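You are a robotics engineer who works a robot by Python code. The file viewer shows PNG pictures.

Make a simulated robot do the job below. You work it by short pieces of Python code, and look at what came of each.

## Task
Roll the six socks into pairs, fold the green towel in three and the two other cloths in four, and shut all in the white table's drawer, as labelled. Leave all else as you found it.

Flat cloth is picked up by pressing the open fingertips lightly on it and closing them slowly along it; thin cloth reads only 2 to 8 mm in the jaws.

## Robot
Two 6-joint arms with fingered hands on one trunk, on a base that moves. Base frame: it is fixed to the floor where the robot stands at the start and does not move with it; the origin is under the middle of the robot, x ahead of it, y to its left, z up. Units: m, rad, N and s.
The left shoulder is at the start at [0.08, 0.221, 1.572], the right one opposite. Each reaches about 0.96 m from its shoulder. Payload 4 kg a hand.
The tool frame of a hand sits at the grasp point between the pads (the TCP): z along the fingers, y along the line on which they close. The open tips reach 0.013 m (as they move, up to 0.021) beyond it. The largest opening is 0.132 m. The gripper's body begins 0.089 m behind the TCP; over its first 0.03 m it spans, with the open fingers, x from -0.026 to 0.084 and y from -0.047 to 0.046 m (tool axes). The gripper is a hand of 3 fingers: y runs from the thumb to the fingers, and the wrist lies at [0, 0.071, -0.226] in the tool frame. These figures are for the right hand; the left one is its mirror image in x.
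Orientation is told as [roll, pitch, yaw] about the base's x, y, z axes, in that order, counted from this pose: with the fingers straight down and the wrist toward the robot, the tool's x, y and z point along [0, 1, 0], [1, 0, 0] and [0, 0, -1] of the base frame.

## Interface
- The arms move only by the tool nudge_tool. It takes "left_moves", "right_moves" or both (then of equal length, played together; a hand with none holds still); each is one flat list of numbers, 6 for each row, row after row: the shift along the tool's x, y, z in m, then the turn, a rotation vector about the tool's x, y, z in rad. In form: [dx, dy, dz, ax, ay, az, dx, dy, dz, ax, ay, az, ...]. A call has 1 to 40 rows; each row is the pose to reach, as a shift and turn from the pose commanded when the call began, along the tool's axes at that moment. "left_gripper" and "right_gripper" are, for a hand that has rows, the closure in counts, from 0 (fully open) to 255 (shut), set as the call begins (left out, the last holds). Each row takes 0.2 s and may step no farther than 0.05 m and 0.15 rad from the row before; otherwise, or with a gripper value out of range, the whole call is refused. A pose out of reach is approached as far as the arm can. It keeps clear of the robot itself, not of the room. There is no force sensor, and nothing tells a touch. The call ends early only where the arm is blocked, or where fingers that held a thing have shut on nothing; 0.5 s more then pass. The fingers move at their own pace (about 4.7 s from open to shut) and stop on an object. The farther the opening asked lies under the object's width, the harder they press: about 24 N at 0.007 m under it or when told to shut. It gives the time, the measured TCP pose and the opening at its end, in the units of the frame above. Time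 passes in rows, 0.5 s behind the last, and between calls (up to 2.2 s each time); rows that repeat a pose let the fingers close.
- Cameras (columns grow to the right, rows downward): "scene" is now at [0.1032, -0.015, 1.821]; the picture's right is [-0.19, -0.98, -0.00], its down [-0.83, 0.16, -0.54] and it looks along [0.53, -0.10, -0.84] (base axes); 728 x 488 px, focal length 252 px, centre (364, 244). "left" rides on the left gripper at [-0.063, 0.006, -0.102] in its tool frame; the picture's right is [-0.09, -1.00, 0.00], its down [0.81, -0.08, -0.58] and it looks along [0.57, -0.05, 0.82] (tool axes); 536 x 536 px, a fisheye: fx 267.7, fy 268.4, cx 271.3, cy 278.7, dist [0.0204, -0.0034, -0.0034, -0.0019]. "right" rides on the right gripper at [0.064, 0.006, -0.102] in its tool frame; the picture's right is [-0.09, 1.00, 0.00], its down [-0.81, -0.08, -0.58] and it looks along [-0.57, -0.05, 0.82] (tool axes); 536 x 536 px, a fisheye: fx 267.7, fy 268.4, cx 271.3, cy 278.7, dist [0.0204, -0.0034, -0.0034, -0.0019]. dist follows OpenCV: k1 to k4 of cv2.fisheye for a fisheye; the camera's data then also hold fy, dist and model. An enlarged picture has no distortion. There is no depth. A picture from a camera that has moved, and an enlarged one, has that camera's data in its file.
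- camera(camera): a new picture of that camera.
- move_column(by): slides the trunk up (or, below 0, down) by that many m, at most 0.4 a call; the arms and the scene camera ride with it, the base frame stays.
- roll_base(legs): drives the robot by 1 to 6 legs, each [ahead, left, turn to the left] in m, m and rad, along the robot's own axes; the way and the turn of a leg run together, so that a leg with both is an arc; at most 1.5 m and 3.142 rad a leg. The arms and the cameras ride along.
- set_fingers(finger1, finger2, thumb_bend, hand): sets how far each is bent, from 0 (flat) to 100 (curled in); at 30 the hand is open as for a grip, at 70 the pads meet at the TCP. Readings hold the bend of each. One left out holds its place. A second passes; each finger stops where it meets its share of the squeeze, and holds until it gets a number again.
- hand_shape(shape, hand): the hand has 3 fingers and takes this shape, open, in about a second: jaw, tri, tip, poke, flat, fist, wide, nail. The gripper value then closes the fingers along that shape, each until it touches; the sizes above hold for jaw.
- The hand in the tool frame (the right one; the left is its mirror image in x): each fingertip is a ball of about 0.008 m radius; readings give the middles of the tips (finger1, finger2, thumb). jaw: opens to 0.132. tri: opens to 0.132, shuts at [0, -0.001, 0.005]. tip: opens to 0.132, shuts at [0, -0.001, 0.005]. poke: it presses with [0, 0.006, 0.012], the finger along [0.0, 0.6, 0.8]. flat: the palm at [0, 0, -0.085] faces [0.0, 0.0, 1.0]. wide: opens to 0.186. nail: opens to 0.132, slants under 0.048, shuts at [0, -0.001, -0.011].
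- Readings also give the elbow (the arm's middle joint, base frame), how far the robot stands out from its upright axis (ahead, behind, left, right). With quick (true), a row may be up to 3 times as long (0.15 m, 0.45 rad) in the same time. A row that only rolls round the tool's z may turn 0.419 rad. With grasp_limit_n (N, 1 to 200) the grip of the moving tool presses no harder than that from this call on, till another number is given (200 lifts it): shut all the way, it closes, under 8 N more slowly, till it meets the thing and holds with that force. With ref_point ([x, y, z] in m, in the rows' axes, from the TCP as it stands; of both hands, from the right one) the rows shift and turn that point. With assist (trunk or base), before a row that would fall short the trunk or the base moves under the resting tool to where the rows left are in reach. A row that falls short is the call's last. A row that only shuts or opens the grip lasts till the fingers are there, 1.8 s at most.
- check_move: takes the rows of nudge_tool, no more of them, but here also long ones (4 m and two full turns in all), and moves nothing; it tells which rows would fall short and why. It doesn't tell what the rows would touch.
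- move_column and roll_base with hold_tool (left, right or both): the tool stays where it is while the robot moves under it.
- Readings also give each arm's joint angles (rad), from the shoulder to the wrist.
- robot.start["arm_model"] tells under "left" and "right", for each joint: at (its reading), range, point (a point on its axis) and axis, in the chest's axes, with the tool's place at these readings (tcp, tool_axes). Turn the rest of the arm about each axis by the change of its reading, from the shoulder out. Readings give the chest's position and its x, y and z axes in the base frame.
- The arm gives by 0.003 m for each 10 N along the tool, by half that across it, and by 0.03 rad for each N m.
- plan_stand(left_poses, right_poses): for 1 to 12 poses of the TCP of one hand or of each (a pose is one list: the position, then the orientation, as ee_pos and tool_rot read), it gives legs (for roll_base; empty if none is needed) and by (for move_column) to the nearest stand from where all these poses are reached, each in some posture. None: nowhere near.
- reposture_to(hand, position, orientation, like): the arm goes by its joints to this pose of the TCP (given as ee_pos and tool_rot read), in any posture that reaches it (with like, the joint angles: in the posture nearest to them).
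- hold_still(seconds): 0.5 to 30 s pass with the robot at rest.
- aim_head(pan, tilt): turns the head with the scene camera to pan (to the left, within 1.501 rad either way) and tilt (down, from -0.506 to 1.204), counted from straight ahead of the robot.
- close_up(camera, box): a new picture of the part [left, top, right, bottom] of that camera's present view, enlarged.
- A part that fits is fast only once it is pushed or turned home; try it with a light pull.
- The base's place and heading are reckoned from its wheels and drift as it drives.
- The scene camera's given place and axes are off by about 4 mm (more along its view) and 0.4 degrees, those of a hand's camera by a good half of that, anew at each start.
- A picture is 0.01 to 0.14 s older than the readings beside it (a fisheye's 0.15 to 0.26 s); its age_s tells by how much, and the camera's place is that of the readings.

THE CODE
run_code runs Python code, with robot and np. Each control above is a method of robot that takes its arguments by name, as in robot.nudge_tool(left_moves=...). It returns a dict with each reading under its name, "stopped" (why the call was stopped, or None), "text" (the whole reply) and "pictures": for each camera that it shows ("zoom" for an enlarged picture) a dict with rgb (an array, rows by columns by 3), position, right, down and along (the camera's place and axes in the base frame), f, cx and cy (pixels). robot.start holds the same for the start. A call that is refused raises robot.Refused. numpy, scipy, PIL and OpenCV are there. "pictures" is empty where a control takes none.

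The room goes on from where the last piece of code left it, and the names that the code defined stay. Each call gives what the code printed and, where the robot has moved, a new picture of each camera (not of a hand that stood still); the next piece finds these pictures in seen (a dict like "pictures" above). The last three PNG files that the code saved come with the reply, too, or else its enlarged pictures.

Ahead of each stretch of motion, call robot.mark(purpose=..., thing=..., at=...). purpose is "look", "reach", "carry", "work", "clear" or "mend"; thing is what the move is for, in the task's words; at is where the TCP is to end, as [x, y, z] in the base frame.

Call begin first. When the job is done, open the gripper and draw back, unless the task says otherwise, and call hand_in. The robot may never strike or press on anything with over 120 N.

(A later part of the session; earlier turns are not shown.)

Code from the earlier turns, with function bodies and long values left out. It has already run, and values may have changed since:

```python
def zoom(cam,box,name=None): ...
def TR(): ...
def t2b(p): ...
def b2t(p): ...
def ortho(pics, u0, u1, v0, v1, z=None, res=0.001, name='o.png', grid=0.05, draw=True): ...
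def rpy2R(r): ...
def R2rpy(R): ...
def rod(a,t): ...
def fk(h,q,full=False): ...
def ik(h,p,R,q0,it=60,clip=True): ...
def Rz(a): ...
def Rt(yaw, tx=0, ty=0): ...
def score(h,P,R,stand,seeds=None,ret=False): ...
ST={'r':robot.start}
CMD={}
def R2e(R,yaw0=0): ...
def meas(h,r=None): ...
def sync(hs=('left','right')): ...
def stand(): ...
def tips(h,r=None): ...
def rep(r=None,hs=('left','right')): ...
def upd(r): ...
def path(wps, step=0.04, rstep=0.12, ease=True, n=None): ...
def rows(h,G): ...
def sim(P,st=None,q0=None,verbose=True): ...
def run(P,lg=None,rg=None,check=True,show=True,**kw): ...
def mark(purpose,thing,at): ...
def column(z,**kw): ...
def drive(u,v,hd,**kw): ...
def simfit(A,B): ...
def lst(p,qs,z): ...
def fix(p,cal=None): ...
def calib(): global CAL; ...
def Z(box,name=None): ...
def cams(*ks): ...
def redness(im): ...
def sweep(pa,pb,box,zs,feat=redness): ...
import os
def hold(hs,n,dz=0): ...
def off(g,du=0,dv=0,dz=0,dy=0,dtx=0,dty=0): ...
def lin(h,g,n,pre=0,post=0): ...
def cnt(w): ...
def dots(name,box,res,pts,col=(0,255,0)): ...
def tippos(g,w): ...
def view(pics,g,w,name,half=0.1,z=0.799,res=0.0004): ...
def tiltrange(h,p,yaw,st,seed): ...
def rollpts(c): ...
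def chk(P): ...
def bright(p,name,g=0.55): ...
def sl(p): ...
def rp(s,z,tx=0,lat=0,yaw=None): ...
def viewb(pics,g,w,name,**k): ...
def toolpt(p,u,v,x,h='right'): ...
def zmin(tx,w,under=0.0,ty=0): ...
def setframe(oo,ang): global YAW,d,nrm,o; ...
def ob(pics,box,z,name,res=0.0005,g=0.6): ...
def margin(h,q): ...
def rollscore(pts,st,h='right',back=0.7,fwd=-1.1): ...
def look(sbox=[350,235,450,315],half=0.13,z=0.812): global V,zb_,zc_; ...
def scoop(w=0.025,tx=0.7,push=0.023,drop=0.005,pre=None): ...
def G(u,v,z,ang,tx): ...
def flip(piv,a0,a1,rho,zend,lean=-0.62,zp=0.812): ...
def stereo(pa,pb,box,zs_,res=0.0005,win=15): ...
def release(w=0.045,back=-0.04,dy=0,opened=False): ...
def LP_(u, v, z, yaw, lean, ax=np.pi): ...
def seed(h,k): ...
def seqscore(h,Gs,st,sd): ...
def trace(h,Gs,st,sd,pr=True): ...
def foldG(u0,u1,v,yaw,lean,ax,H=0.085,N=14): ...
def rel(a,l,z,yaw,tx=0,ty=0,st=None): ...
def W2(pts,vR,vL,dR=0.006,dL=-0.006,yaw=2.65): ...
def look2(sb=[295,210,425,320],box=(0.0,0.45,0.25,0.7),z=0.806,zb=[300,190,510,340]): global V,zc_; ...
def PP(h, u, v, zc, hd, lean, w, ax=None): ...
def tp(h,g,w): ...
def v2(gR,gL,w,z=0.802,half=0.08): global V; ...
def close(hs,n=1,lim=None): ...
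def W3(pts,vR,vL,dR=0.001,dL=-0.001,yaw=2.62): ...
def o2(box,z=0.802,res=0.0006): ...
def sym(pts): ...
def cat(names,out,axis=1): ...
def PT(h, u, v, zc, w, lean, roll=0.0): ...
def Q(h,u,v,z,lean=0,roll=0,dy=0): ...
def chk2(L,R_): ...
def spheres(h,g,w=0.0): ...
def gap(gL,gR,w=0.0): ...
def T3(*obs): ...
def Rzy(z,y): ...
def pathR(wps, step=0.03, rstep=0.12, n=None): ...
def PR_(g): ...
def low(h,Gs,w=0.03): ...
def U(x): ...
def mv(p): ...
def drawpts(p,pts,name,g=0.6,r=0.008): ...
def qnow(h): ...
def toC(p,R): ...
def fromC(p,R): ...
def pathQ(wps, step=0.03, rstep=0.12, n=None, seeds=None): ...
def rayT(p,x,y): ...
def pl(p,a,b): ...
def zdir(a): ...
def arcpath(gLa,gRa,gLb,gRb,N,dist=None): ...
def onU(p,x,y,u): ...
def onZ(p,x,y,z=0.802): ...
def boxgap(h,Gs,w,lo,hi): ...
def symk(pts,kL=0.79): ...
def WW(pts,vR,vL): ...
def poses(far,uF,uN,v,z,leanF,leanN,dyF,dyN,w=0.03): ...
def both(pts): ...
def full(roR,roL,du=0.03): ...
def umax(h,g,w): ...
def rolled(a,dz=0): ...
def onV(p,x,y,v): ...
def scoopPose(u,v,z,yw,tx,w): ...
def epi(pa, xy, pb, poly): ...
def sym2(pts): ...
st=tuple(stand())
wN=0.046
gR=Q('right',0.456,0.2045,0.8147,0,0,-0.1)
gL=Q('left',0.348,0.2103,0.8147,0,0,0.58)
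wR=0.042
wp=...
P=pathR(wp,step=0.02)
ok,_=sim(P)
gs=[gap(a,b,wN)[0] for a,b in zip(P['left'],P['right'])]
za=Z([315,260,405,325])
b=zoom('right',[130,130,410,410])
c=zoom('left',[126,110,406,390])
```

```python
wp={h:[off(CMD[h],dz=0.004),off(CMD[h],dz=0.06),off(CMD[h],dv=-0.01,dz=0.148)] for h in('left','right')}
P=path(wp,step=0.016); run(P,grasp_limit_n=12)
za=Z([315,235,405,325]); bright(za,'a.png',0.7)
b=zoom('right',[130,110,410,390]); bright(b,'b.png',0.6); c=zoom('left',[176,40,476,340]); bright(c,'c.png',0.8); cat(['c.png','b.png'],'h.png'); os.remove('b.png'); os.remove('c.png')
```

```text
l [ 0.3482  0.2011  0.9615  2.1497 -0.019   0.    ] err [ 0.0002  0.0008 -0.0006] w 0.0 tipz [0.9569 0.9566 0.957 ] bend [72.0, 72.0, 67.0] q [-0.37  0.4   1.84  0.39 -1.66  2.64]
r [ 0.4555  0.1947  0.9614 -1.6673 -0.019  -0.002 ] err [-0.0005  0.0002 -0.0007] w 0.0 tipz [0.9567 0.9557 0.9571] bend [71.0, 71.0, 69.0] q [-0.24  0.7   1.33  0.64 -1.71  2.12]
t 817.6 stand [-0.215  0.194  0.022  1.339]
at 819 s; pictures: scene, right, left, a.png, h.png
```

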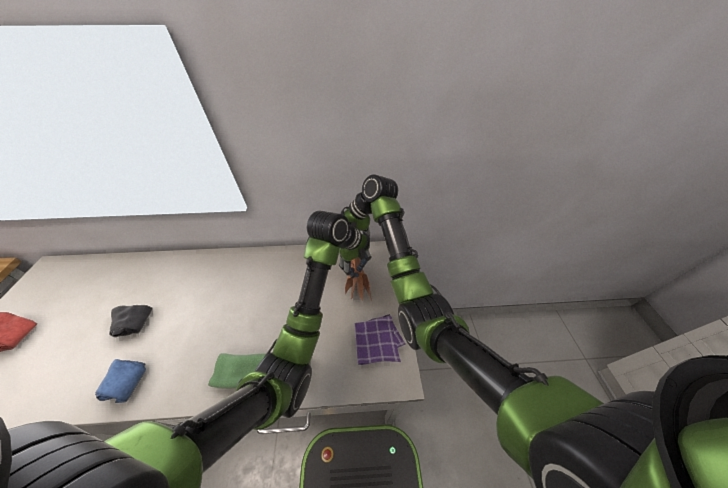

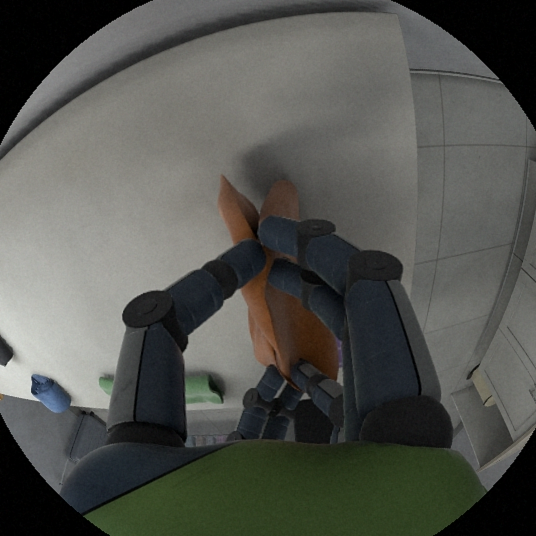

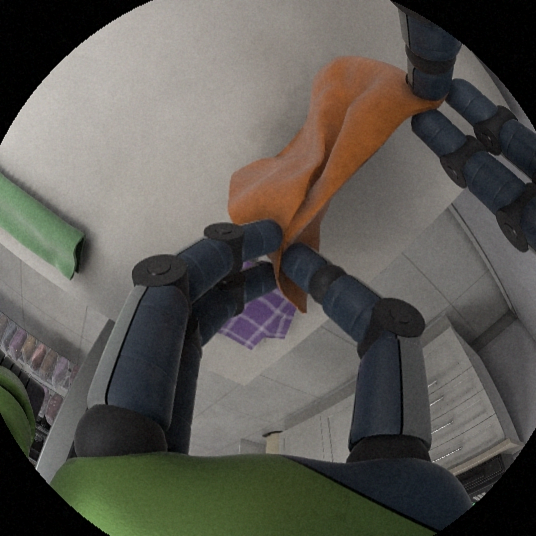

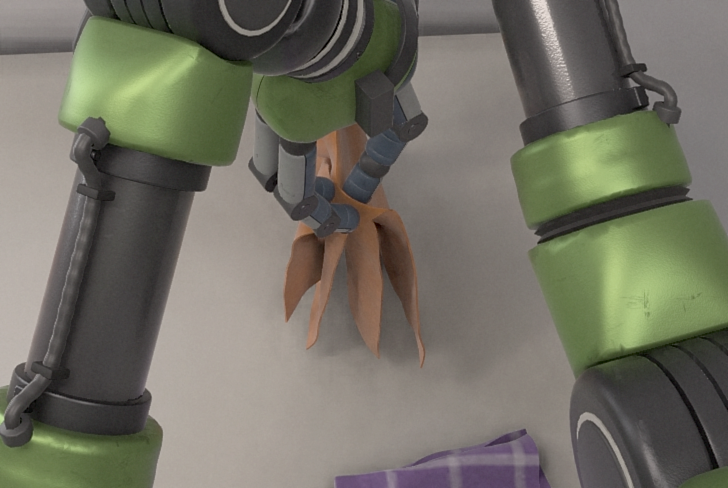

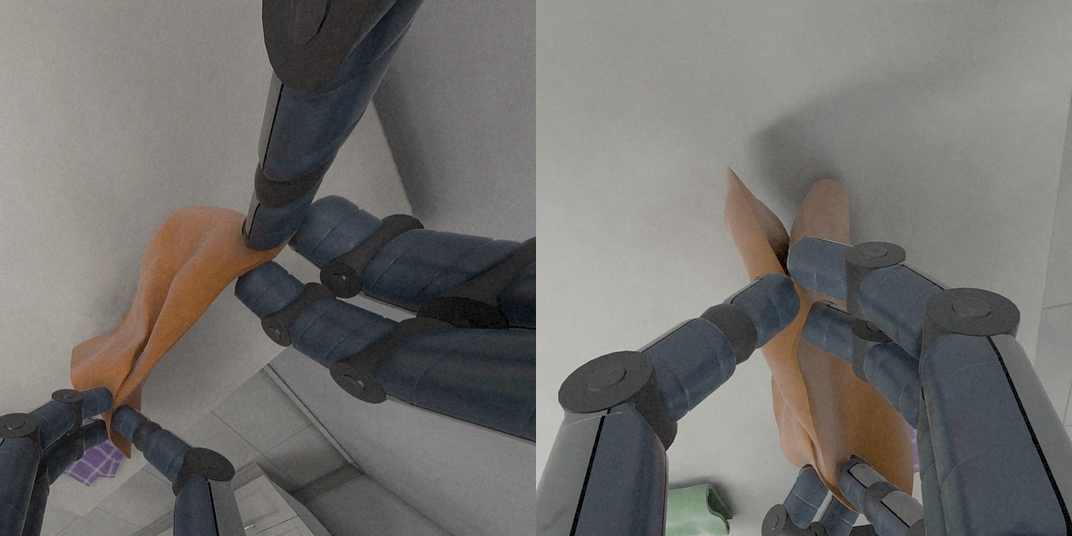

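```python
hR,hL=CMD['right'].copy(),CMD['left'].copy()
def both2(pts):
    o={'right':[],'left':[]}
    for du,v,z,roR,roL,s_ in pts:
        for h,g,ro in(('right',hR,roR),('left',hL,roL)):
            R_=Rt(*g[3:]); c=g[:3]+R_@np.array([0,0,0.005]); R2=R_
            if h=='left': R2=rod(np.array([0,-1.,0]),0.28*s_)@Rz(-0.33*s_)@R_
            R2=rod(np.array([1.,0,0]),ro)@R2
            c2=c+np.array([du,v-hR[1],z-hR[2]]); o[h].append((c2-R2@np.array([0,0,0.005]),R2))
    return o
FF=[(0,0.08,0.958,0.07,-0.15,0.6),(0,-0.02,0.95,0.12,-0.28,1),(0,-0.043,0.915,0.12,-0.28,1),(0,-0.033,0.868,0.12,-0.28,1),(0,0.0,0.84,0.1,-0.28,1),(0,0.055,0.83,0.03,-0.28,1),(0,0.13,0.826,-0.1,-0.3,1),(0,0.21,0.824,-0.25,-0.35,1)]
P=pathR(both2(FF),step=0.02); ok,_=sim(P); print(len(P['left']),[gap(a,b)[0] for a,b in zip(P['left'],P['right'])][::3],chk(P),low('left',P['left'],0),max(umax('right',g,0) for g in P['right']))
```

```text
sim right rows 32 margin,row,joint (np.float64(0.1), 11, 4) max dq 0.06 lowest elbow/wrist 1.043  [] end [-0.35  0.72  0.9   0.37 -1.4   2.02]
 sim left rows 32 margin,row,joint (np.float64(0.36), 0, 5) max dq 0.06 lowest elbow/wrist 0.969  [] end [-0.19  0.08  1.7   0.94 -1.17  1.87]
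32 [0.011, 0.02, 0.03, 0.039, 0.046, 0.046, 0.045, 0.039, 0.031, 0.023, 0.017] True 0.806 0.549
at 819 s; pictures: scene
```

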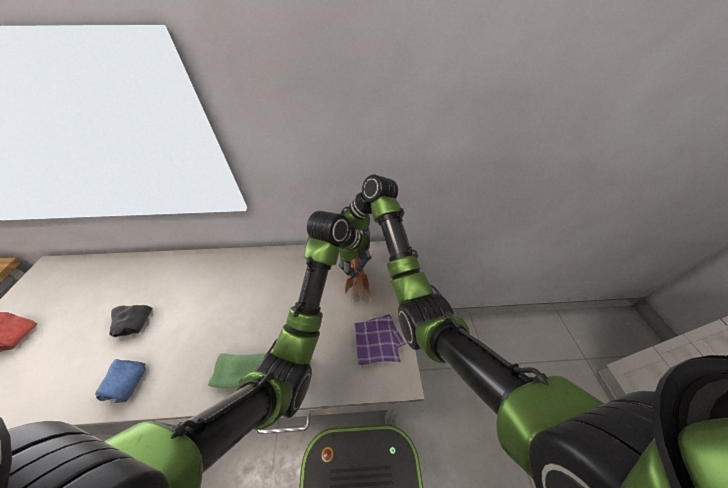

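```python
P=pathR(both2(FF),step=0.0155); print(len(P['left']))
mark('work','orange cloth',P['right'][-1]); run(P)
za=Z([330,250,420,320]); bright(za,'a.png',0.7)
V=cams(); o2((0.27,0.53,0.0,0.28),0.806,0.0005)
```

```text
41
r [ 0.4558  0.212   0.8236 -1.6733 -0.267   0.028 ] err [-0.0002  0.0008 -0.0002] w 0.0 tipz [0.8206 0.8193 0.8172] bend [71.0, 71.0, 69.0] q [-0.36  0.71  0.92  0.37 -1.41  2.02]
l [ 0.3473  0.2181  0.8233  1.8357  0.389  -0.187 ] err [ 0.0007  0.0006 -0.0003] w 0.0 tipz [0.8203 0.8153 0.8252] bend [72.0, 72.0, 67.0] q [-0.18  0.07  1.71  0.94 -1.17  1.86]
t 828.3 stand [-0.215  0.194  0.022  1.339]
at 828 s; pictures: scene, right, left, a.png, h.png
```

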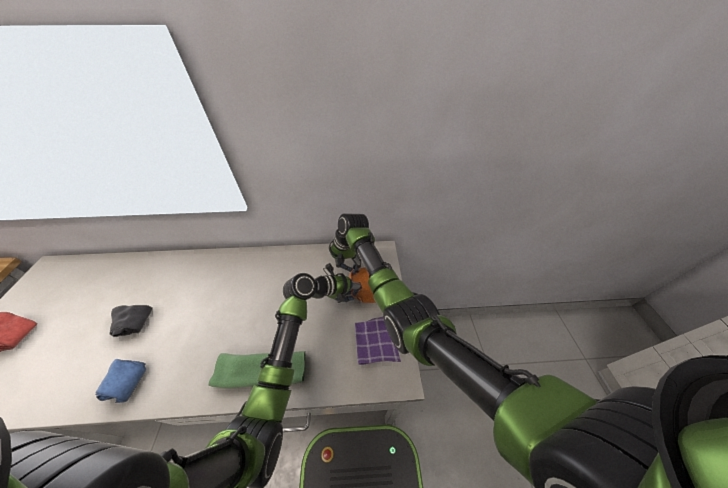

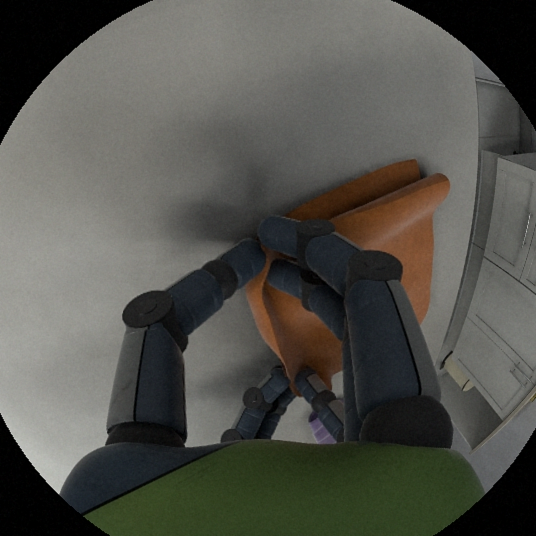

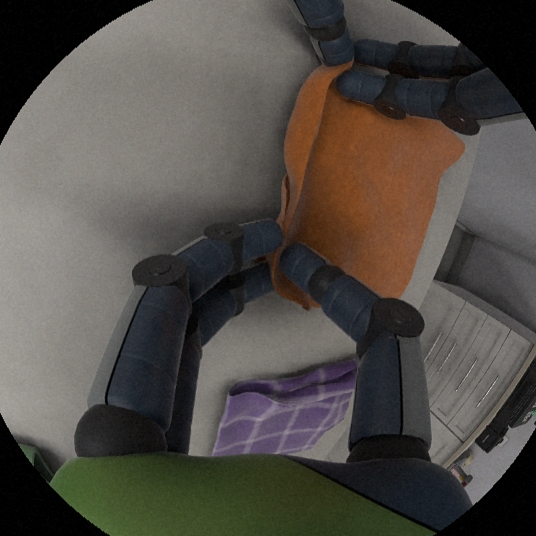

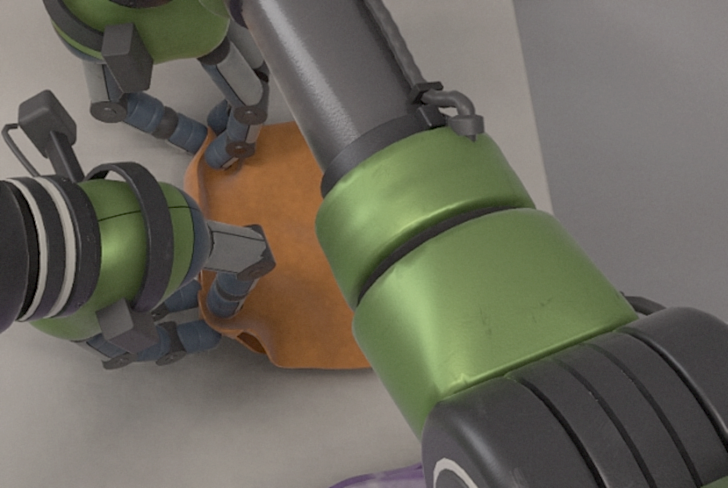

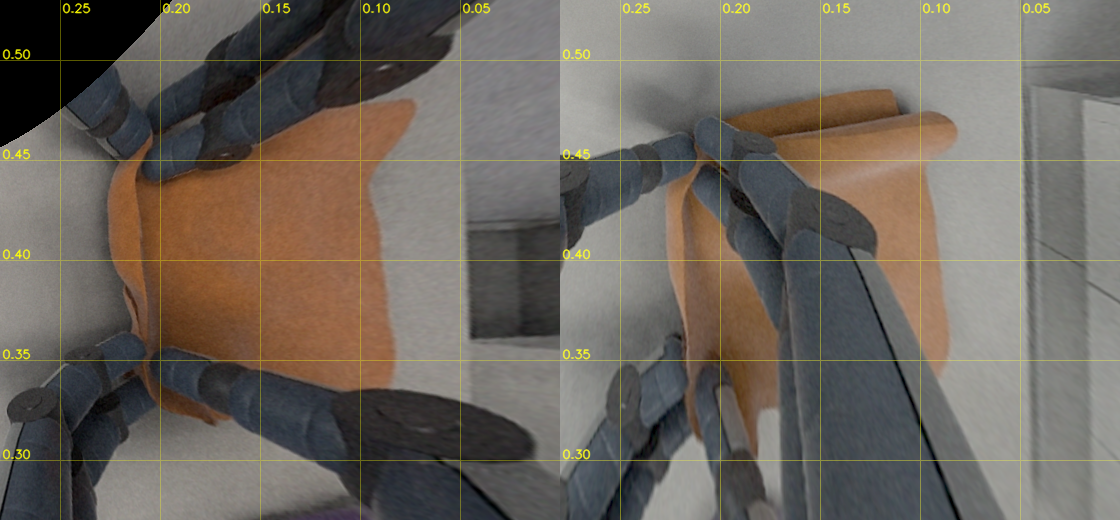

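```python
hR,hL=CMD['right'].copy(),CMD['left'].copy()
mark('clear','orange cloth',(0.40,0.15,0.94))
P=pathR(both([(0,hR[1]+0.011,hR[2]+0.001,0,0)]),n=3); run(P,lg=cnt(0.03),rg=cnt(0.03),show=False)
w_=both([(0,hR[1]+0.036,hR[2]+0.001,0.08,0.08),(0,hR[1]+0.046,hR[2]+0.028,0.15,0.12)])
w_['right'].append(PR_(np.array([0.43,0.17,0.94,-1.75,0.05,0]))); w_['left'].append(PR_(np.array([0.33,0.38,0.94,1.9,0.3,-0.1])))
P=pathR(w_,step=0.018); ok,_=sim(P); gm=min(gap(a,b,0.03)[0] for a,b in zip(P['left'],P['right'])); print(gm)
if ok and gm>0.008 and chk(P):
    run(P)
    V=cams(); o2((0.27,0.53,0.02,0.30),0.808,0.0005)
    c=zoom('left',[300,60,500,260]); bright(c,'c.png',0.7); b=zoom('right',[170,110,410,350]); bright(b,'b.png',0.6)
```

```text
sim right rows 14 margin,row,joint (np.float64(0.33), 13, 4) max dq 0.06 lowest elbow/wrist 1.043  [] end [-0.18  0.56  1.48  0.69 -1.67  2.16]
 sim left rows 14 margin,row,joint (np.float64(0.29), 13, 4) max dq 0.05 lowest elbow/wrist 0.968  [] end [ 0.18  0.18  1.98  0.98 -1.71  2.06]
0.016
r [ 0.4302  0.1699  0.9396 -1.7463  0.052   0.002 ] err [ 0.0002 -0.0001 -0.0004] w 0.0289 tipz [0.9333 0.9333 0.9359] bend [61.0, 61.0, 62.0] q [-0.18  0.56  1.49  0.69 -1.68  2.16]
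l [ 0.3299  0.3807  0.9397  1.8957  0.305  -0.099 ] err [-0.0001  0.0007 -0.0003] w 0.0291 tipz [0.9288 0.9272 0.9433] bend [61.0, 61.0, 62.0] q [ 0.18  0.18  1.98  0.99 -1.72  2.06]
t 832.9 stand [-0.215  0.194  0.022  1.339]
at 833 s; pictures: scene, right, left, h.png, c.png, b.png
```

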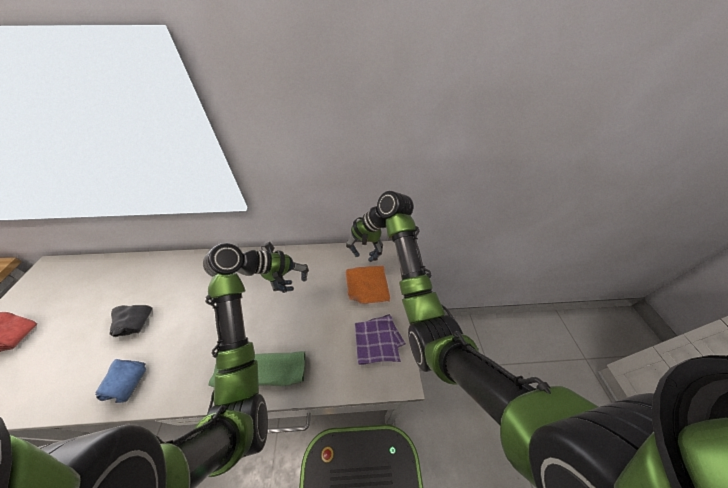

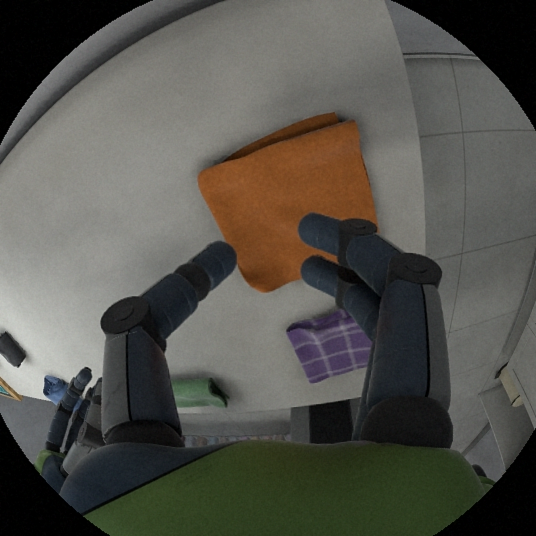

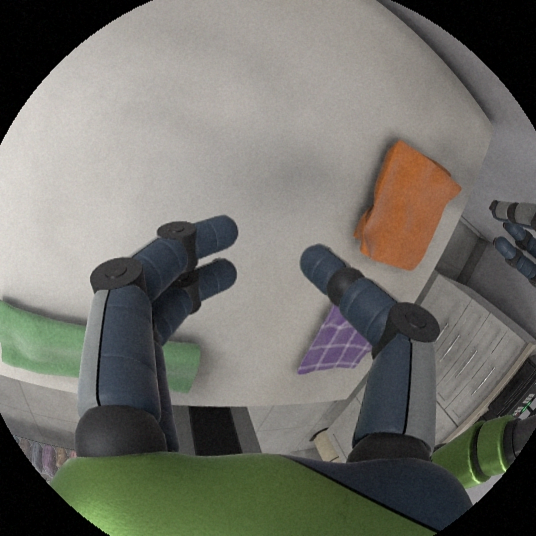

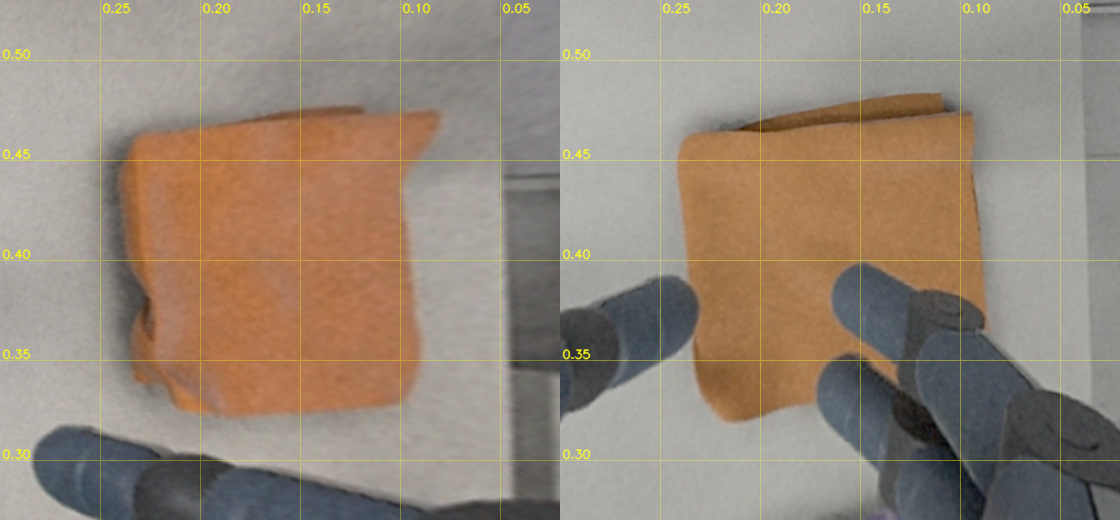

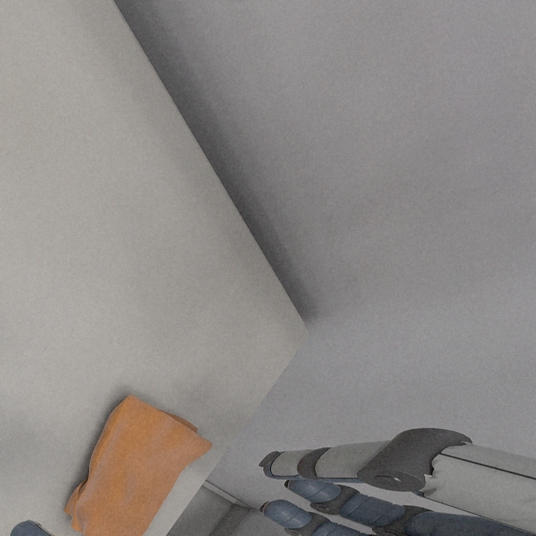

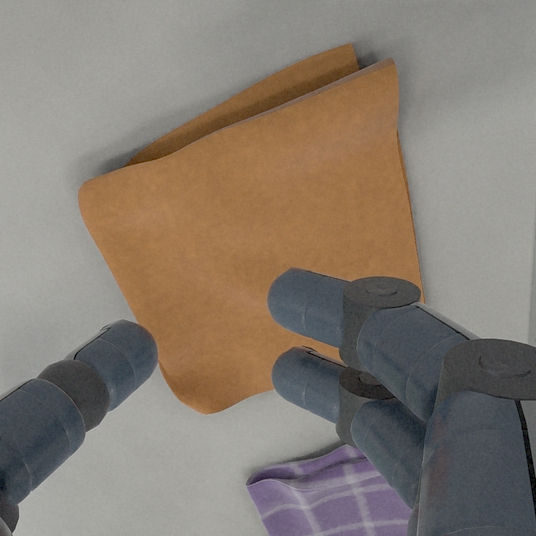

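```python
def chain(h,Gs,st,q):
    ms=[]
    for g in Gs:
        m,q2=score(h,np.array(g[:3]),Rt(*g[3:]),st,[q],True); ms.append(round(float(m),2))
        if q2 is not None: q=q2
    return ms,np.round(q,2)
for cz in(1.339,1.22):
  for su in(-0.55,-0.65):
    for yw,tx in((0,-0.8),(0,-1.2),(2.7,1.0),(2.7,1.3)):
        Gs=[np.array([u,0.43,0.705,yw,tx,0]) for u in(-0.015,-0.15,-0.3,-0.4)]
        stt=(su,0.194,0.02,cz); m,q=score('left',Gs[0][:3],Rt(*Gs[0][3:]),stt,None,True)
        print(cz,su,yw,tx,chain('left',Gs,stt,q if q is not None else qnow('left')))
print(qnow('left').round(2))
```

```text
1.339 -0.55 0 -0.8 ([0.35, -0.0, -0.39, -0.63], array([-0.36, -1.06,  2.09, -0.04, -0.93,  0.36]))
1.339 -0.55 0 -1.2 ([0.2, -0.13, -0.48, -0.65], array([-0.14, -1.08,  1.83, -0.22, -0.26,  0.32]))
1.339 -0.55 2.7 1.0 ([0.32, 0.04, -0.47, -1.0], array([ 0.72, -0.39,  1.42,  1.89, -1.31,  0.96]))
1.339 -0.55 2.7 1.3 ([0.42, 0.18, -0.76, -1.0], array([ 0.77, -0.25,  1.03,  2.1 , -1.65,  0.73]))
1.339 -0.65 0 -0.8 ([0.62, 0.26, -0.13, -0.39], array([ 0.17, -0.82,  2.07,  0.02, -1.16, -0.2 ]))
1.339 -0.65 0 -1.2 ([0.47, 0.11, -0.25, -0.48], array([-1.01, -0.91,  1.87, -0.61, -0.77,  1.4 ]))
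1.339 -0.65 2.7 1.0 ([0.57, 0.23, -0.04, -0.47], array([ 0.98, -0.47,  1.46,  1.75, -1.53,  0.98]))
1.339 -0.65 2.7 1.3 ([-0.13, 0.39, 0.12, -0.76], array([ 1.05, -0.31,  1.08,  1.92, -1.83,  0.8 ]))
1.22 -0.55 0 -0.8 ([0.22, -0.01, -0.49, -0.33], array([ 0.17, -0.92,  2.46,  0.02, -1.44, -0.19]))
1.22 -0.55 0 -1.2 ([0.15, -0.22, -0.67, -0.6], array([-1.03, -1.1 ,  2.29, -0.51, -0.97,  1.26]))
1.22 -0.55 2.7 1.0 ([0.18, -0.12, -0.61, -0.98], array([ 0.72, -0.55,  1.89,  1.79, -1.22,  1.29]))
1.22 -0.55 2.7 1.3 ([0.23, -0.04, -0.77, -1.0], array([ 0.77, -0.47,  1.63,  2.1 , -1.46,  1.05]))
1.22 -0.65 0 -0.8 ([0.27, 0.23, -0.16, -0.49], array([ 0.17, -0.92,  2.46,  0.02, -1.44, -0.19]))
1.22 -0.65 0 -1.2 ([0.42, 0.06, -0.37, -0.67], array([-1.02, -1.1 ,  2.29, -0.51, -0.97,  1.25]))
1.22 -0.65 2.7 1.0 ([0.43, 0.1, -0.2, -0.61], array([ 0.98, -0.63,  1.93,  1.73, -1.48,  1.29]))
1.22 -0.65 2.7 1.3 ([0.48, 0.15, -0.11, -0.77], array([ 1.04, -0.54,  1.67,  1.98, -1.7 ,  1.14]))
[ 0.18  0.18  1.98  0.99 -1.72  2.06]
at 833 s; pictures: none, as the robot has not moved
```

```python
seedH=np.array([0.0,-0.3,1.5,0.0,-0.5,0.0])
for cz in(1.339,1.42):
  for su in(-0.62,-0.68,-0.72,-0.76):
    for yw,tx0,tx1 in((0,-0.95,-0.95),(0,-0.95,-0.65),(2.7,1.0,0.8)):
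        Gs=[np.array([u,0.43,0.705,yw,tx0+(tx1-tx0)*s_,0]) for u,s_ in((-0.015,0),(-0.15,0.4),(-0.3,0.8),(-0.38,1))]
        stt=(su,0.194,0.02,cz); print(cz,su,yw,tx0,tx1,chain('left',Gs,stt,seedH if yw==0 else np.array([0.7,-0.1,1.2,1.9,-1.3,1.0])))
```

```text
1.339 -0.62 0 -0.95 -0.95 ([0.47, 0.11, -0.27, -0.46], array([ 0.45, -0.89,  2.02,  0.14, -0.92, -0.55]))
1.339 -0.62 0 -0.95 -0.65 ([0.47, 0.17, -0.17, -0.35], array([ 0.12, -0.78,  2.11, -0.01, -1.38, -0.14]))
1.339 -0.62 2.7 1.0 0.8 ([0.5, 0.15, -0.12, -0.21], array([ 1.09, -0.55,  1.63,  1.55, -1.54,  1.07]))
1.339 -0.68 0 -0.95 -0.95 ([0.64, 0.27, -0.12, -0.32], array([ 0.13, -0.75,  1.99,  0.04, -1.  , -0.17]))
1.339 -0.68 0 -0.95 -0.65 ([0.64, 0.32, -0.01, -0.19], array([ 0.07, -0.62,  2.05, -0.01, -1.48, -0.08]))
1.339 -0.68 2.7 1.0 0.8 ([0.41, 0.28, -0.04, -0.15], array([ 1.22, -0.58,  1.67,  1.45, -1.63,  1.08]))
1.339 -0.72 0 -0.95 -0.95 ([0.72, 0.38, -0.01, -0.22], array([ 0.08, -0.65,  1.96,  0.03, -1.07, -0.11]))
1.339 -0.72 0 -0.95 -0.65 ([0.72, 0.43, 0.1, -0.08], array([ 0.05, -0.51,  2.  , -0.  , -1.54, -0.07]))
1.339 -0.72 2.7 1.0 0.8 ([-0.09, -1.0, -1.0, -1.0], array([ 0.23,  0.55,  0.21,  2.36, -1.12,  0.52]))
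1.339 -0.76 0 -0.95 -0.95 ([0.48, 0.48, 0.09, -0.12], array([ 0.06, -0.55,  1.92,  0.02, -1.12, -0.08]))
1.339 -0.76 0 -0.95 -0.65 ([0.48, 0.54, 0.2, 0.02], array([ 0.04, -0.41,  1.93, -0.  , -1.58, -0.06]))
1.339 -0.76 2.7 1.0 0.8 ([-0.14, 0.49, 0.11, -0.05], array([ 0.71, -0.48,  1.62,  1.67, -1.17,  1.13]))
1.42 -0.62 0 -0.95 -0.95 ([0.56, 0.19, -0.17, -0.33], array([ 0.46, -0.76,  1.72,  0.17, -0.74, -0.59]))
1.42 -0.62 0 -0.95 -0.65 ([0.56, 0.23, -0.09, -0.25], array([ 0.12, -0.68,  1.82, -0.01, -1.19, -0.14]))
1.42 -0.62 2.7 1.0 0.8 ([-0.1, 0.32, 0.03, -0.01], array([ 1.78, -0.44,  1.3 ,  1.03, -2.  ,  0.71]))
1.42 -0.68 0 -0.95 -0.95 ([0.47, 0.34, -0.03, -0.21], array([ 0.13, -0.64,  1.69,  0.05, -0.8 , -0.18]))
1.42 -0.68 0 -0.95 -0.65 ([0.47, 0.39, 0.05, -0.11], array([ 0.07, -0.54,  1.77, -0.01, -1.27, -0.08]))
1.42 -0.68 2.7 1.0 0.8 ([-0.24, 0.47, 0.11, -0.01], array([ 1.22, -0.44,  1.29,  1.44, -1.6 ,  0.85]))
1.42 -0.72 0 -0.95 -0.95 ([0.05, 0.45, 0.06, -0.12], array([ 0.08, -0.55,  1.66,  0.03, -0.86, -0.12]))
1.42 -0.72 0 -0.95 -0.65 ([0.05, 0.5, 0.15, -0.02], array([ 0.05, -0.45,  1.71, -0.  , -1.32, -0.07]))
1.42 -0.72 2.7 1.0 0.8 ([-0.34, 0.28, 0.18, 0.03], array([ 0.92, -0.4 ,  1.27,  1.64, -1.38,  0.88]))
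1.42 -0.76 0 -0.95 -0.95 ([-0.15, 0.57, 0.16, -0.03], array([ 0.06, -0.46,  1.61,  0.02, -0.9 , -0.09]))
1.42 -0.76 0 -0.95 -0.65 ([-0.15, 0.62, 0.25, 0.08], array([ 0.04, -0.35,  1.65, -0.  , -1.35, -0.05]))
1.42 -0.76 2.7 1.0 0.8 ([-0.45, -0.03, 0.26, 0.09], array([ 0.71, -0.34,  1.24,  1.77, -1.21,  0.88]))
at 833 s; pictures: none, as the robot has not moved
```

```python
print(b2t(np.zeros(3)),{k:v for k,v in ST['r'].items() if 'stands' in k or 'out' in k})
mark('reach','drawer',(-0.215,0.37,0.94))
drive(-0.75,0.20,0.025); upd(robot.hold_still(seconds=0.5)); sync(); rep()
V=cams()
za=Z([250,215,440,340]); bright(za,'a.png',0.7)
```

```text
[-0.7623  0.5431  0.    ] {"left joints allow a turn about the tool's z of": [0.349, -0.873], "right joints allow a turn about the tool's z of": [0.873, -0.524], 'stands out': [0.73, 0.29, 0.35, 0.3]}
l [-0.1936  0.3915  0.9395  1.9067  0.305  -0.1   ] err [0. 0. 0.] w 0.0291 tipz [0.9287 0.927  0.9431] bend [61.0, 61.0, 62.0] q [ 0.18  0.18  1.98  0.99 -1.72  2.06]
r [-0.0914  0.1822  0.9395 -1.7353  0.051  -0.    ] err [0. 0. 0.] w 0.0289 tipz [0.9331 0.9332 0.9358] bend [61.0, 61.0, 62.0] q [-0.18  0.56  1.49  0.69 -1.68  2.16]
t 836.6 stand [-0.733  0.202  0.033  1.339]
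at 837 s; pictures: scene, right, left, a.png
```

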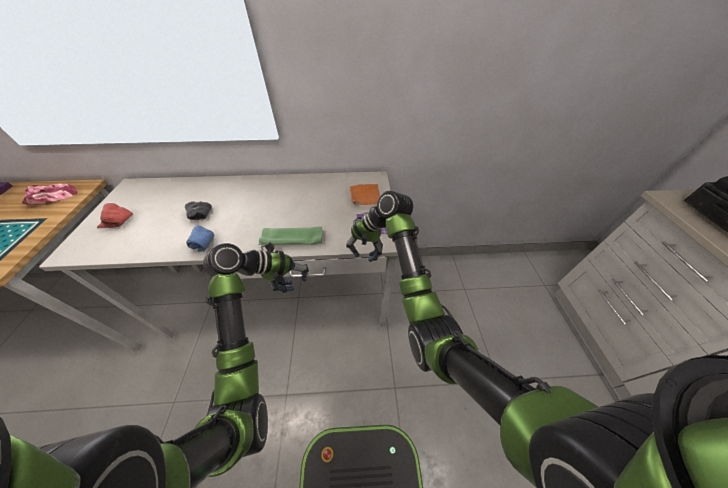

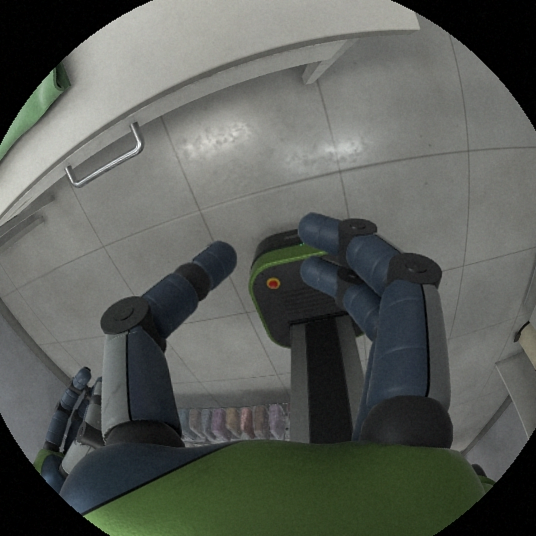

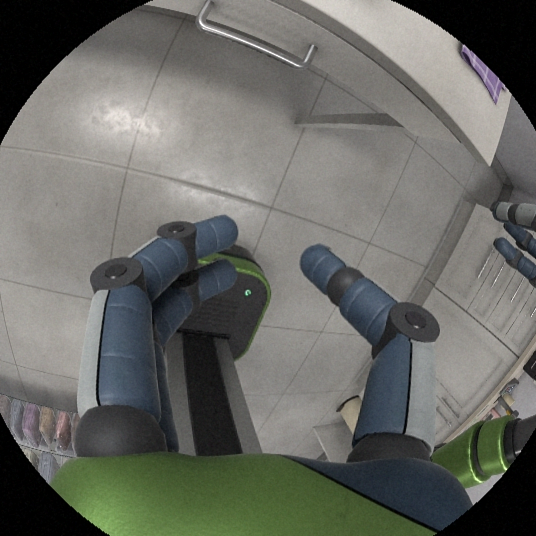

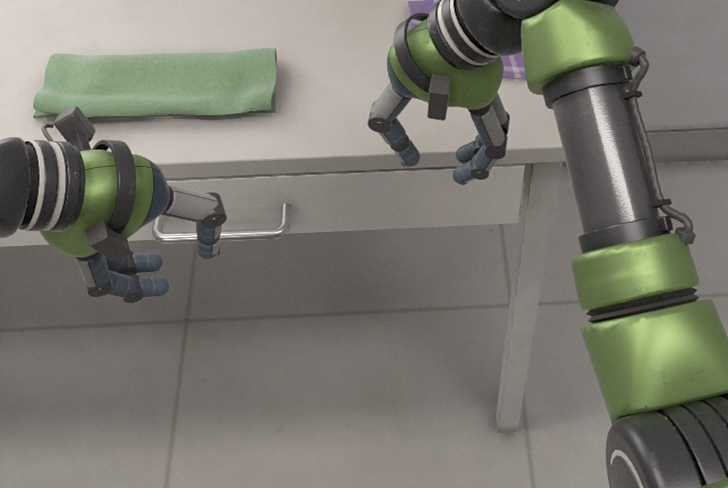

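```python
zb=zoom('right',[55,110,160,200]); bright(zb,'b.png',0.6); zc=zoom('left',[190,0,330,80]); bright(zc,'c.png',0.8)
zs=Z([90,230,420,290]); bright(zs,'a.png',0.7)
```

```text
at 837 s; pictures: b.png, c.png, a.png
```

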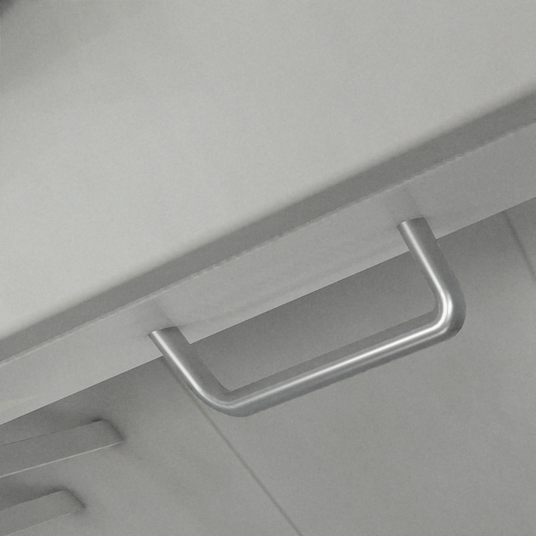

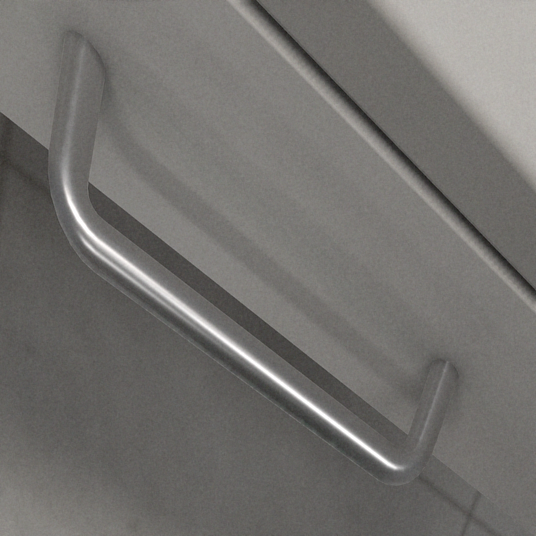

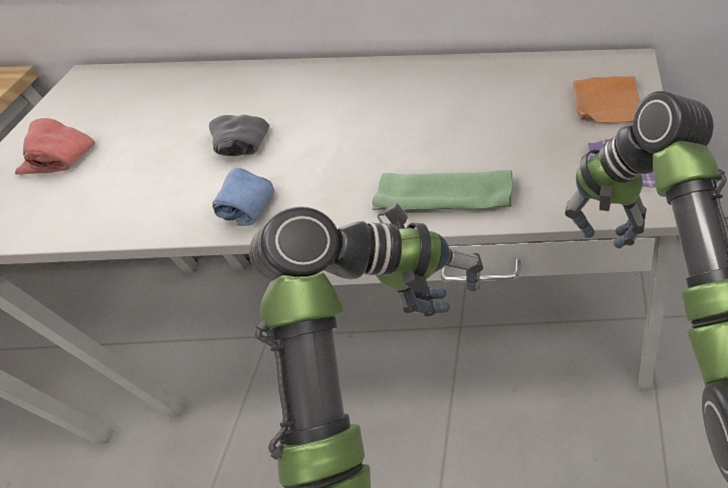

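```python
fR=T3((zb,412,226),(zc,444,375)); fL=T3((zb,166,335),(zc,82,62)); kR=T3((zb,455,322),(zc,404,478)); kL=T3((zb,228,410),(zc,66,228))
print(fR,fL,kR,kL,sep='\n'); print(T3((za,285,207),(zb,412,226),(zc,444,375)))
e=[onZ(zs,x,y,0.7995) for x,y in((5,256),(240,247),(480,236),(560,233))]; print(e,np.polyfit([p[1] for p in e],[p[0] for p in e],1))
print('corners',onZ(zs,655,49,0.7995),onZ(zs,75,66,0.7995),onZ(V['right'],420,29,0.7995))
print('orange',[onZ(zs,x,y,0.806) for x,y in((573,78),(635,77),(580,120))],'towel',[onZ(zs,x,y,0.81) for x,y in((372,209),(510,205),(513,171),(383,174))])
```

```text
(array([0.0198, 0.3478, 0.7106]), array([0.0008, 0.0008]))
(array([0.0146, 0.4891, 0.7074]), array([0.0006, 0.0006]))
(array([-0.0161,  0.3491,  0.7127]), array([0.0012, 0.0012]))
(array([-0.0205,  0.4855,  0.7072]), array([0.0013, 0.0013]))
(array([0.0192, 0.349 , 0.7084]), array([0.0028, 0.0017, 0.002 ]))
[array([-0.0256,  1.2317,  0.7995]), array([-0.0112,  0.83  ,  0.7995]), array([0.0082, 0.4066, 0.7995]), array([0.0133, 0.2617, 0.7995])] [-0.0409  0.0241]
corners [0.6037 0.0423 0.7995] [0.5431 1.4497 0.7995] [0.0336 0.0242 0.7995]
orange [array([0.4748, 0.2466, 0.806 ]), array([0.4773, 0.0999, 0.806 ]), array([0.3222, 0.2284, 0.806 ])] towel [array([0.0666, 0.613 , 0.81  ]), array([0.0734, 0.357 , 0.81  ]), array([0.1633, 0.3595, 0.81  ]), array([0.158 , 0.6147, 0.81  ])]
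at 837 s; pictures: none, as the robot has not moved
```

```python
HD=0.037; bar=np.array([-0.018,0.418,0.709]); RH=Rt(HD,-0.95,0); gH=np.r_[bar+0.001*RH[:,2],HD,-0.95,0]; preH=gH.copy(); preH[:3]-=0.045*RH[:,2]
P=pathQ({'left':[PR_(preH)]}); ok,_=sim(P); print(P['left'][::3].round(3)); print(min(gap(g,CMD['right'],0.03)[0] for g in P['left']),boxgap('left',P['left'],0.03,(0.015,0.02,0.65),(0.6,1.4,0.83)))
```

```text
sim left rows 20 margin,row,joint (np.float64(0.31), 0, 4) max dq 0.13 lowest elbow/wrist 0.925  [] end [-0.06  0.24  1.26 -0.02 -1.25  0.07]
[[-0.182  0.397  0.928  1.871  0.269 -0.158]
 [-0.135  0.424  0.881  1.699  0.047 -0.389]
 [-0.102  0.442  0.845  1.524 -0.21  -0.529]
 [-0.078  0.45   0.816  1.319 -0.47  -0.583]
 [-0.061  0.447  0.791  1.041 -0.705 -0.536]
 [-0.053  0.436  0.766  0.641 -0.882 -0.355]
 [-0.053  0.419  0.738  0.111 -0.951 -0.045]]
0.131 0.0395
at 837 s; pictures: none, as the robot has not moved
```

```python
if chk(P):
    mark('reach','drawer',preH); run(P,lg=cnt(0.032))
    zc=zoom('left',[146,110,386,350]); drawpts(zc,[bar+[0,dv,0] for dv in(-0.04,0,0.04)],'c.png',0.7,0.0055)
```

```text
l [-0.0536  0.4162  0.7351  0.0377 -0.946  -0.002 ] err [ 0.0002 -0.0005  0.0005] w 0.0306 tipz [0.7524 0.7514 0.7121] bend [60.0, 60.0, 61.0] q [-0.06  0.24  1.28 -0.02 -1.26  0.06]
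t 840.9 stand [-0.733  0.202  0.033  1.339]
at 841 s; pictures: scene, left, c.png
```

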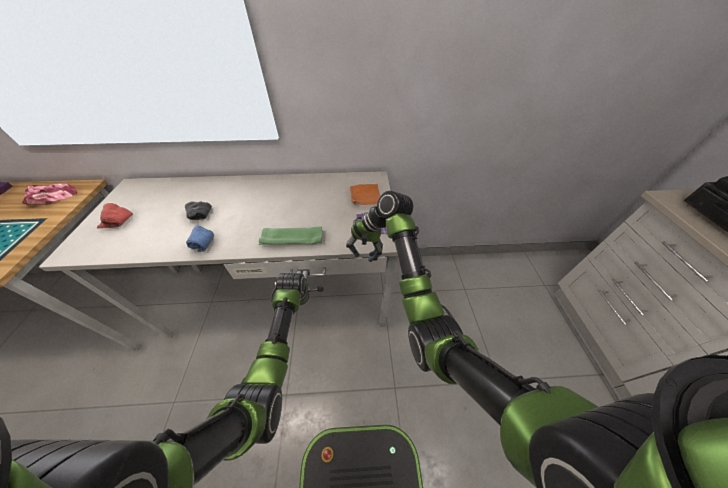

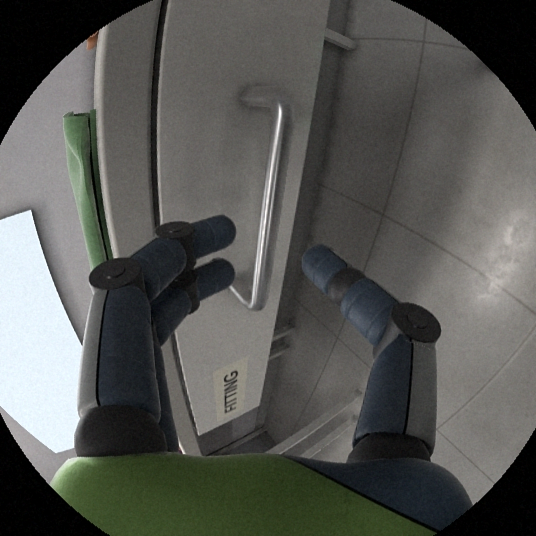

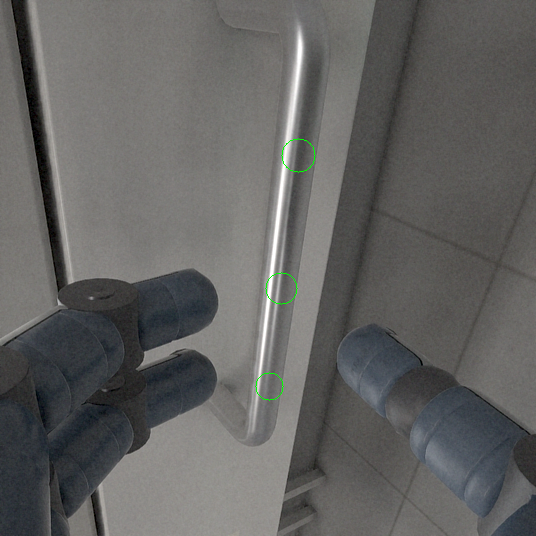

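```python
gH=np.r_[bar+0.003*RH[:,2]+0.0012*RH[:,1],HD,-0.95,0]; print(umax('left',gH,0.03))
mark('reach','drawer',gH); run({'left':lin('left',gH,4)},show=False)
ok=close(['left'],lim=200)
zc=zoom('left',[146,110,386,350]); bright(zc,'c.png',0.7)
```

```text
0.011
l [-0.0141  0.4181  0.7057  0.0397 -0.943  -0.002 ] err [ 0.0008 -0.     -0.0025] w 0.0 tipz [0.7092 0.7082 0.7015] bend [71.0, 71.0, 70.0] q [-0.05  0.38  0.98 -0.01 -1.11  0.06]
t 844.0 stand [-0.733  0.202  0.033  1.339]
at 844 s; pictures: scene, left, c.png
```

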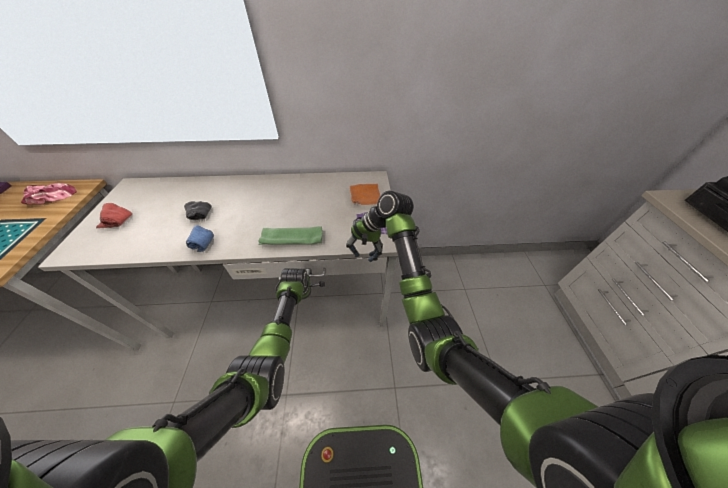

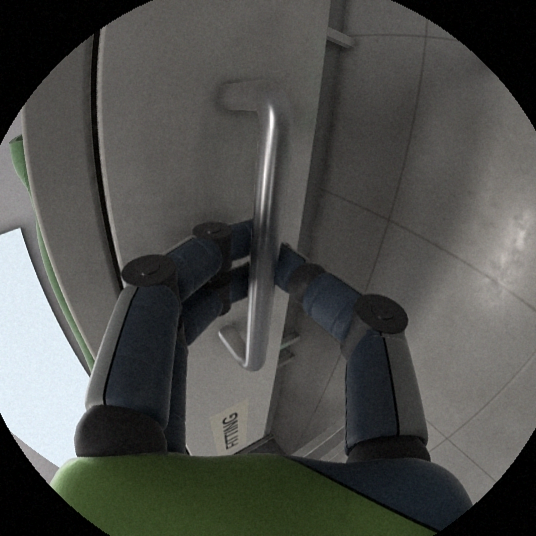

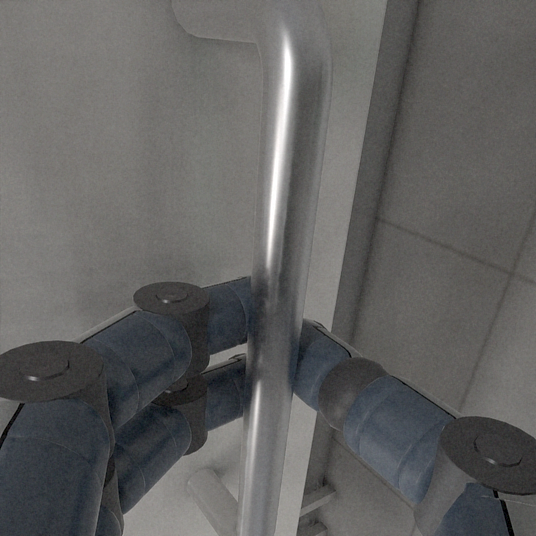

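```python
pd=np.array([-np.cos(HD),-np.sin(HD),0]); gP0=off(gH,dz=-0.003)
def pull(s,tx=-0.95): g=gP0.copy(); g[:3]+=s*pd; g[4]=tx; return g
mark('work','drawer',pull(0.33))
P=path({'left':[pull(0.004),pull(0.03),pull(0.25,-0.85)]},step=0.02); ok,_=sim(P); run(P)
za=Z([215,235,405,345]); bright(za,'a.png',0.7)
```

```text
sim left rows 14 margin,row,joint (np.float64(0.15), 13, 1) max dq 0.09 lowest elbow/wrist 0.896  [] end [-0.11 -0.28  1.78 -0.02 -1.35  0.11]
l [-0.2631  0.4086  0.703   0.0377 -0.85    0.002 ] err [ 0.0016 -0.0003 -0.0022] w 0.0 tipz [0.7045 0.7043 0.7008] bend [72.0, 72.0, 70.0] q [-0.1  -0.27  1.78 -0.02 -1.35  0.11]
t 847.5 stand [-0.733  0.202  0.033  1.339]
at 848 s; pictures: scene, left, a.png
```

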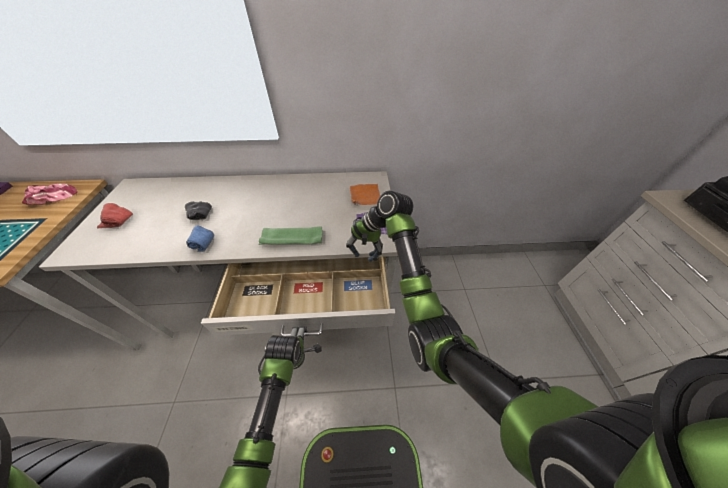

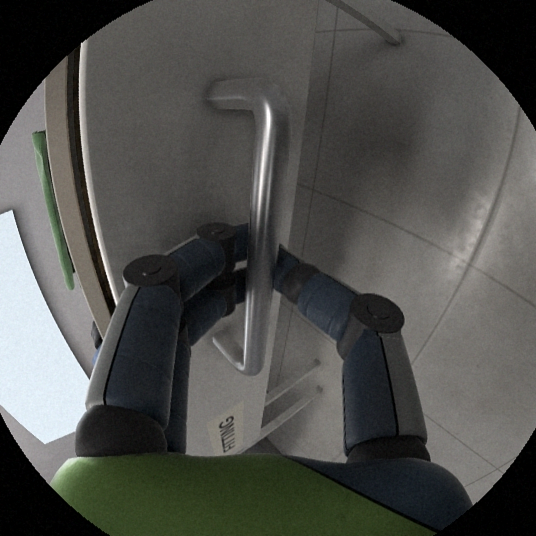

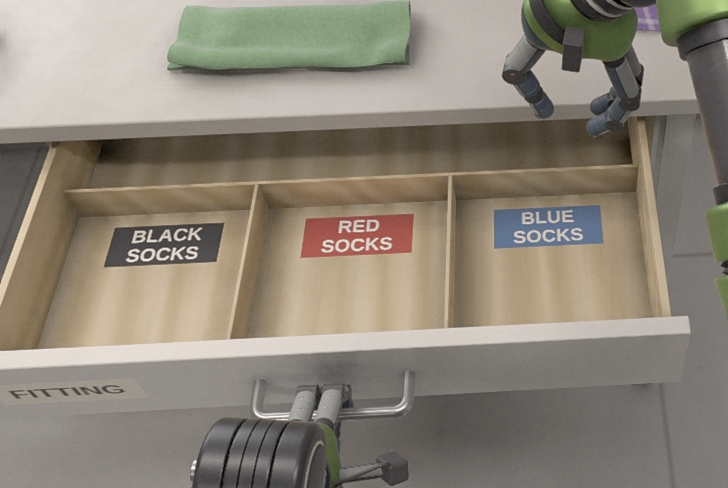

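```python
V=cams(); bright(V['right'],'b.png',0.6)
print('divider',[onZ(za,x,y,0.74) for x,y in((67,190),(257,182),(450,174),(637,165))],'floor?',T3((za,497,211),(za,497,211.01)) if False else '')
for s_,tx in((0.3,-0.7),(0.33,-0.6),(0.36,-0.55)):
    g=pull(s_,tx); print(s_,score('left',g[:3],Rt(*g[3:]),tuple(stand()),[qnow('left')],True), umax('left',g,0)-g[0])
```

```text
divider [array([-0.0413,  0.7116,  0.74  ]), array([-0.0339,  0.514 ,  0.74  ]), array([-0.0264,  0.31  ,  0.74  ]), array([-0.0174,  0.1091,  0.74  ])] floor? 
0.3 (np.float64(0.1085925829209271), array([-0.1216, -0.3214,  1.8608, -0.0009, -1.5397,  0.126 ])) 0.021658555102391286
0.33 (np.float64(0.0852807987804996), array([-0.1255, -0.3447,  1.9019,  0.012 , -1.6567,  0.1304])) 0.02363802244498564
0.36 (np.float64(0.03537310288125023), array([-0.136 , -0.3946,  1.9465,  0.0201, -1.7006,  0.1415])) 0.024617489787579994
at 848 s; pictures: b.png
```

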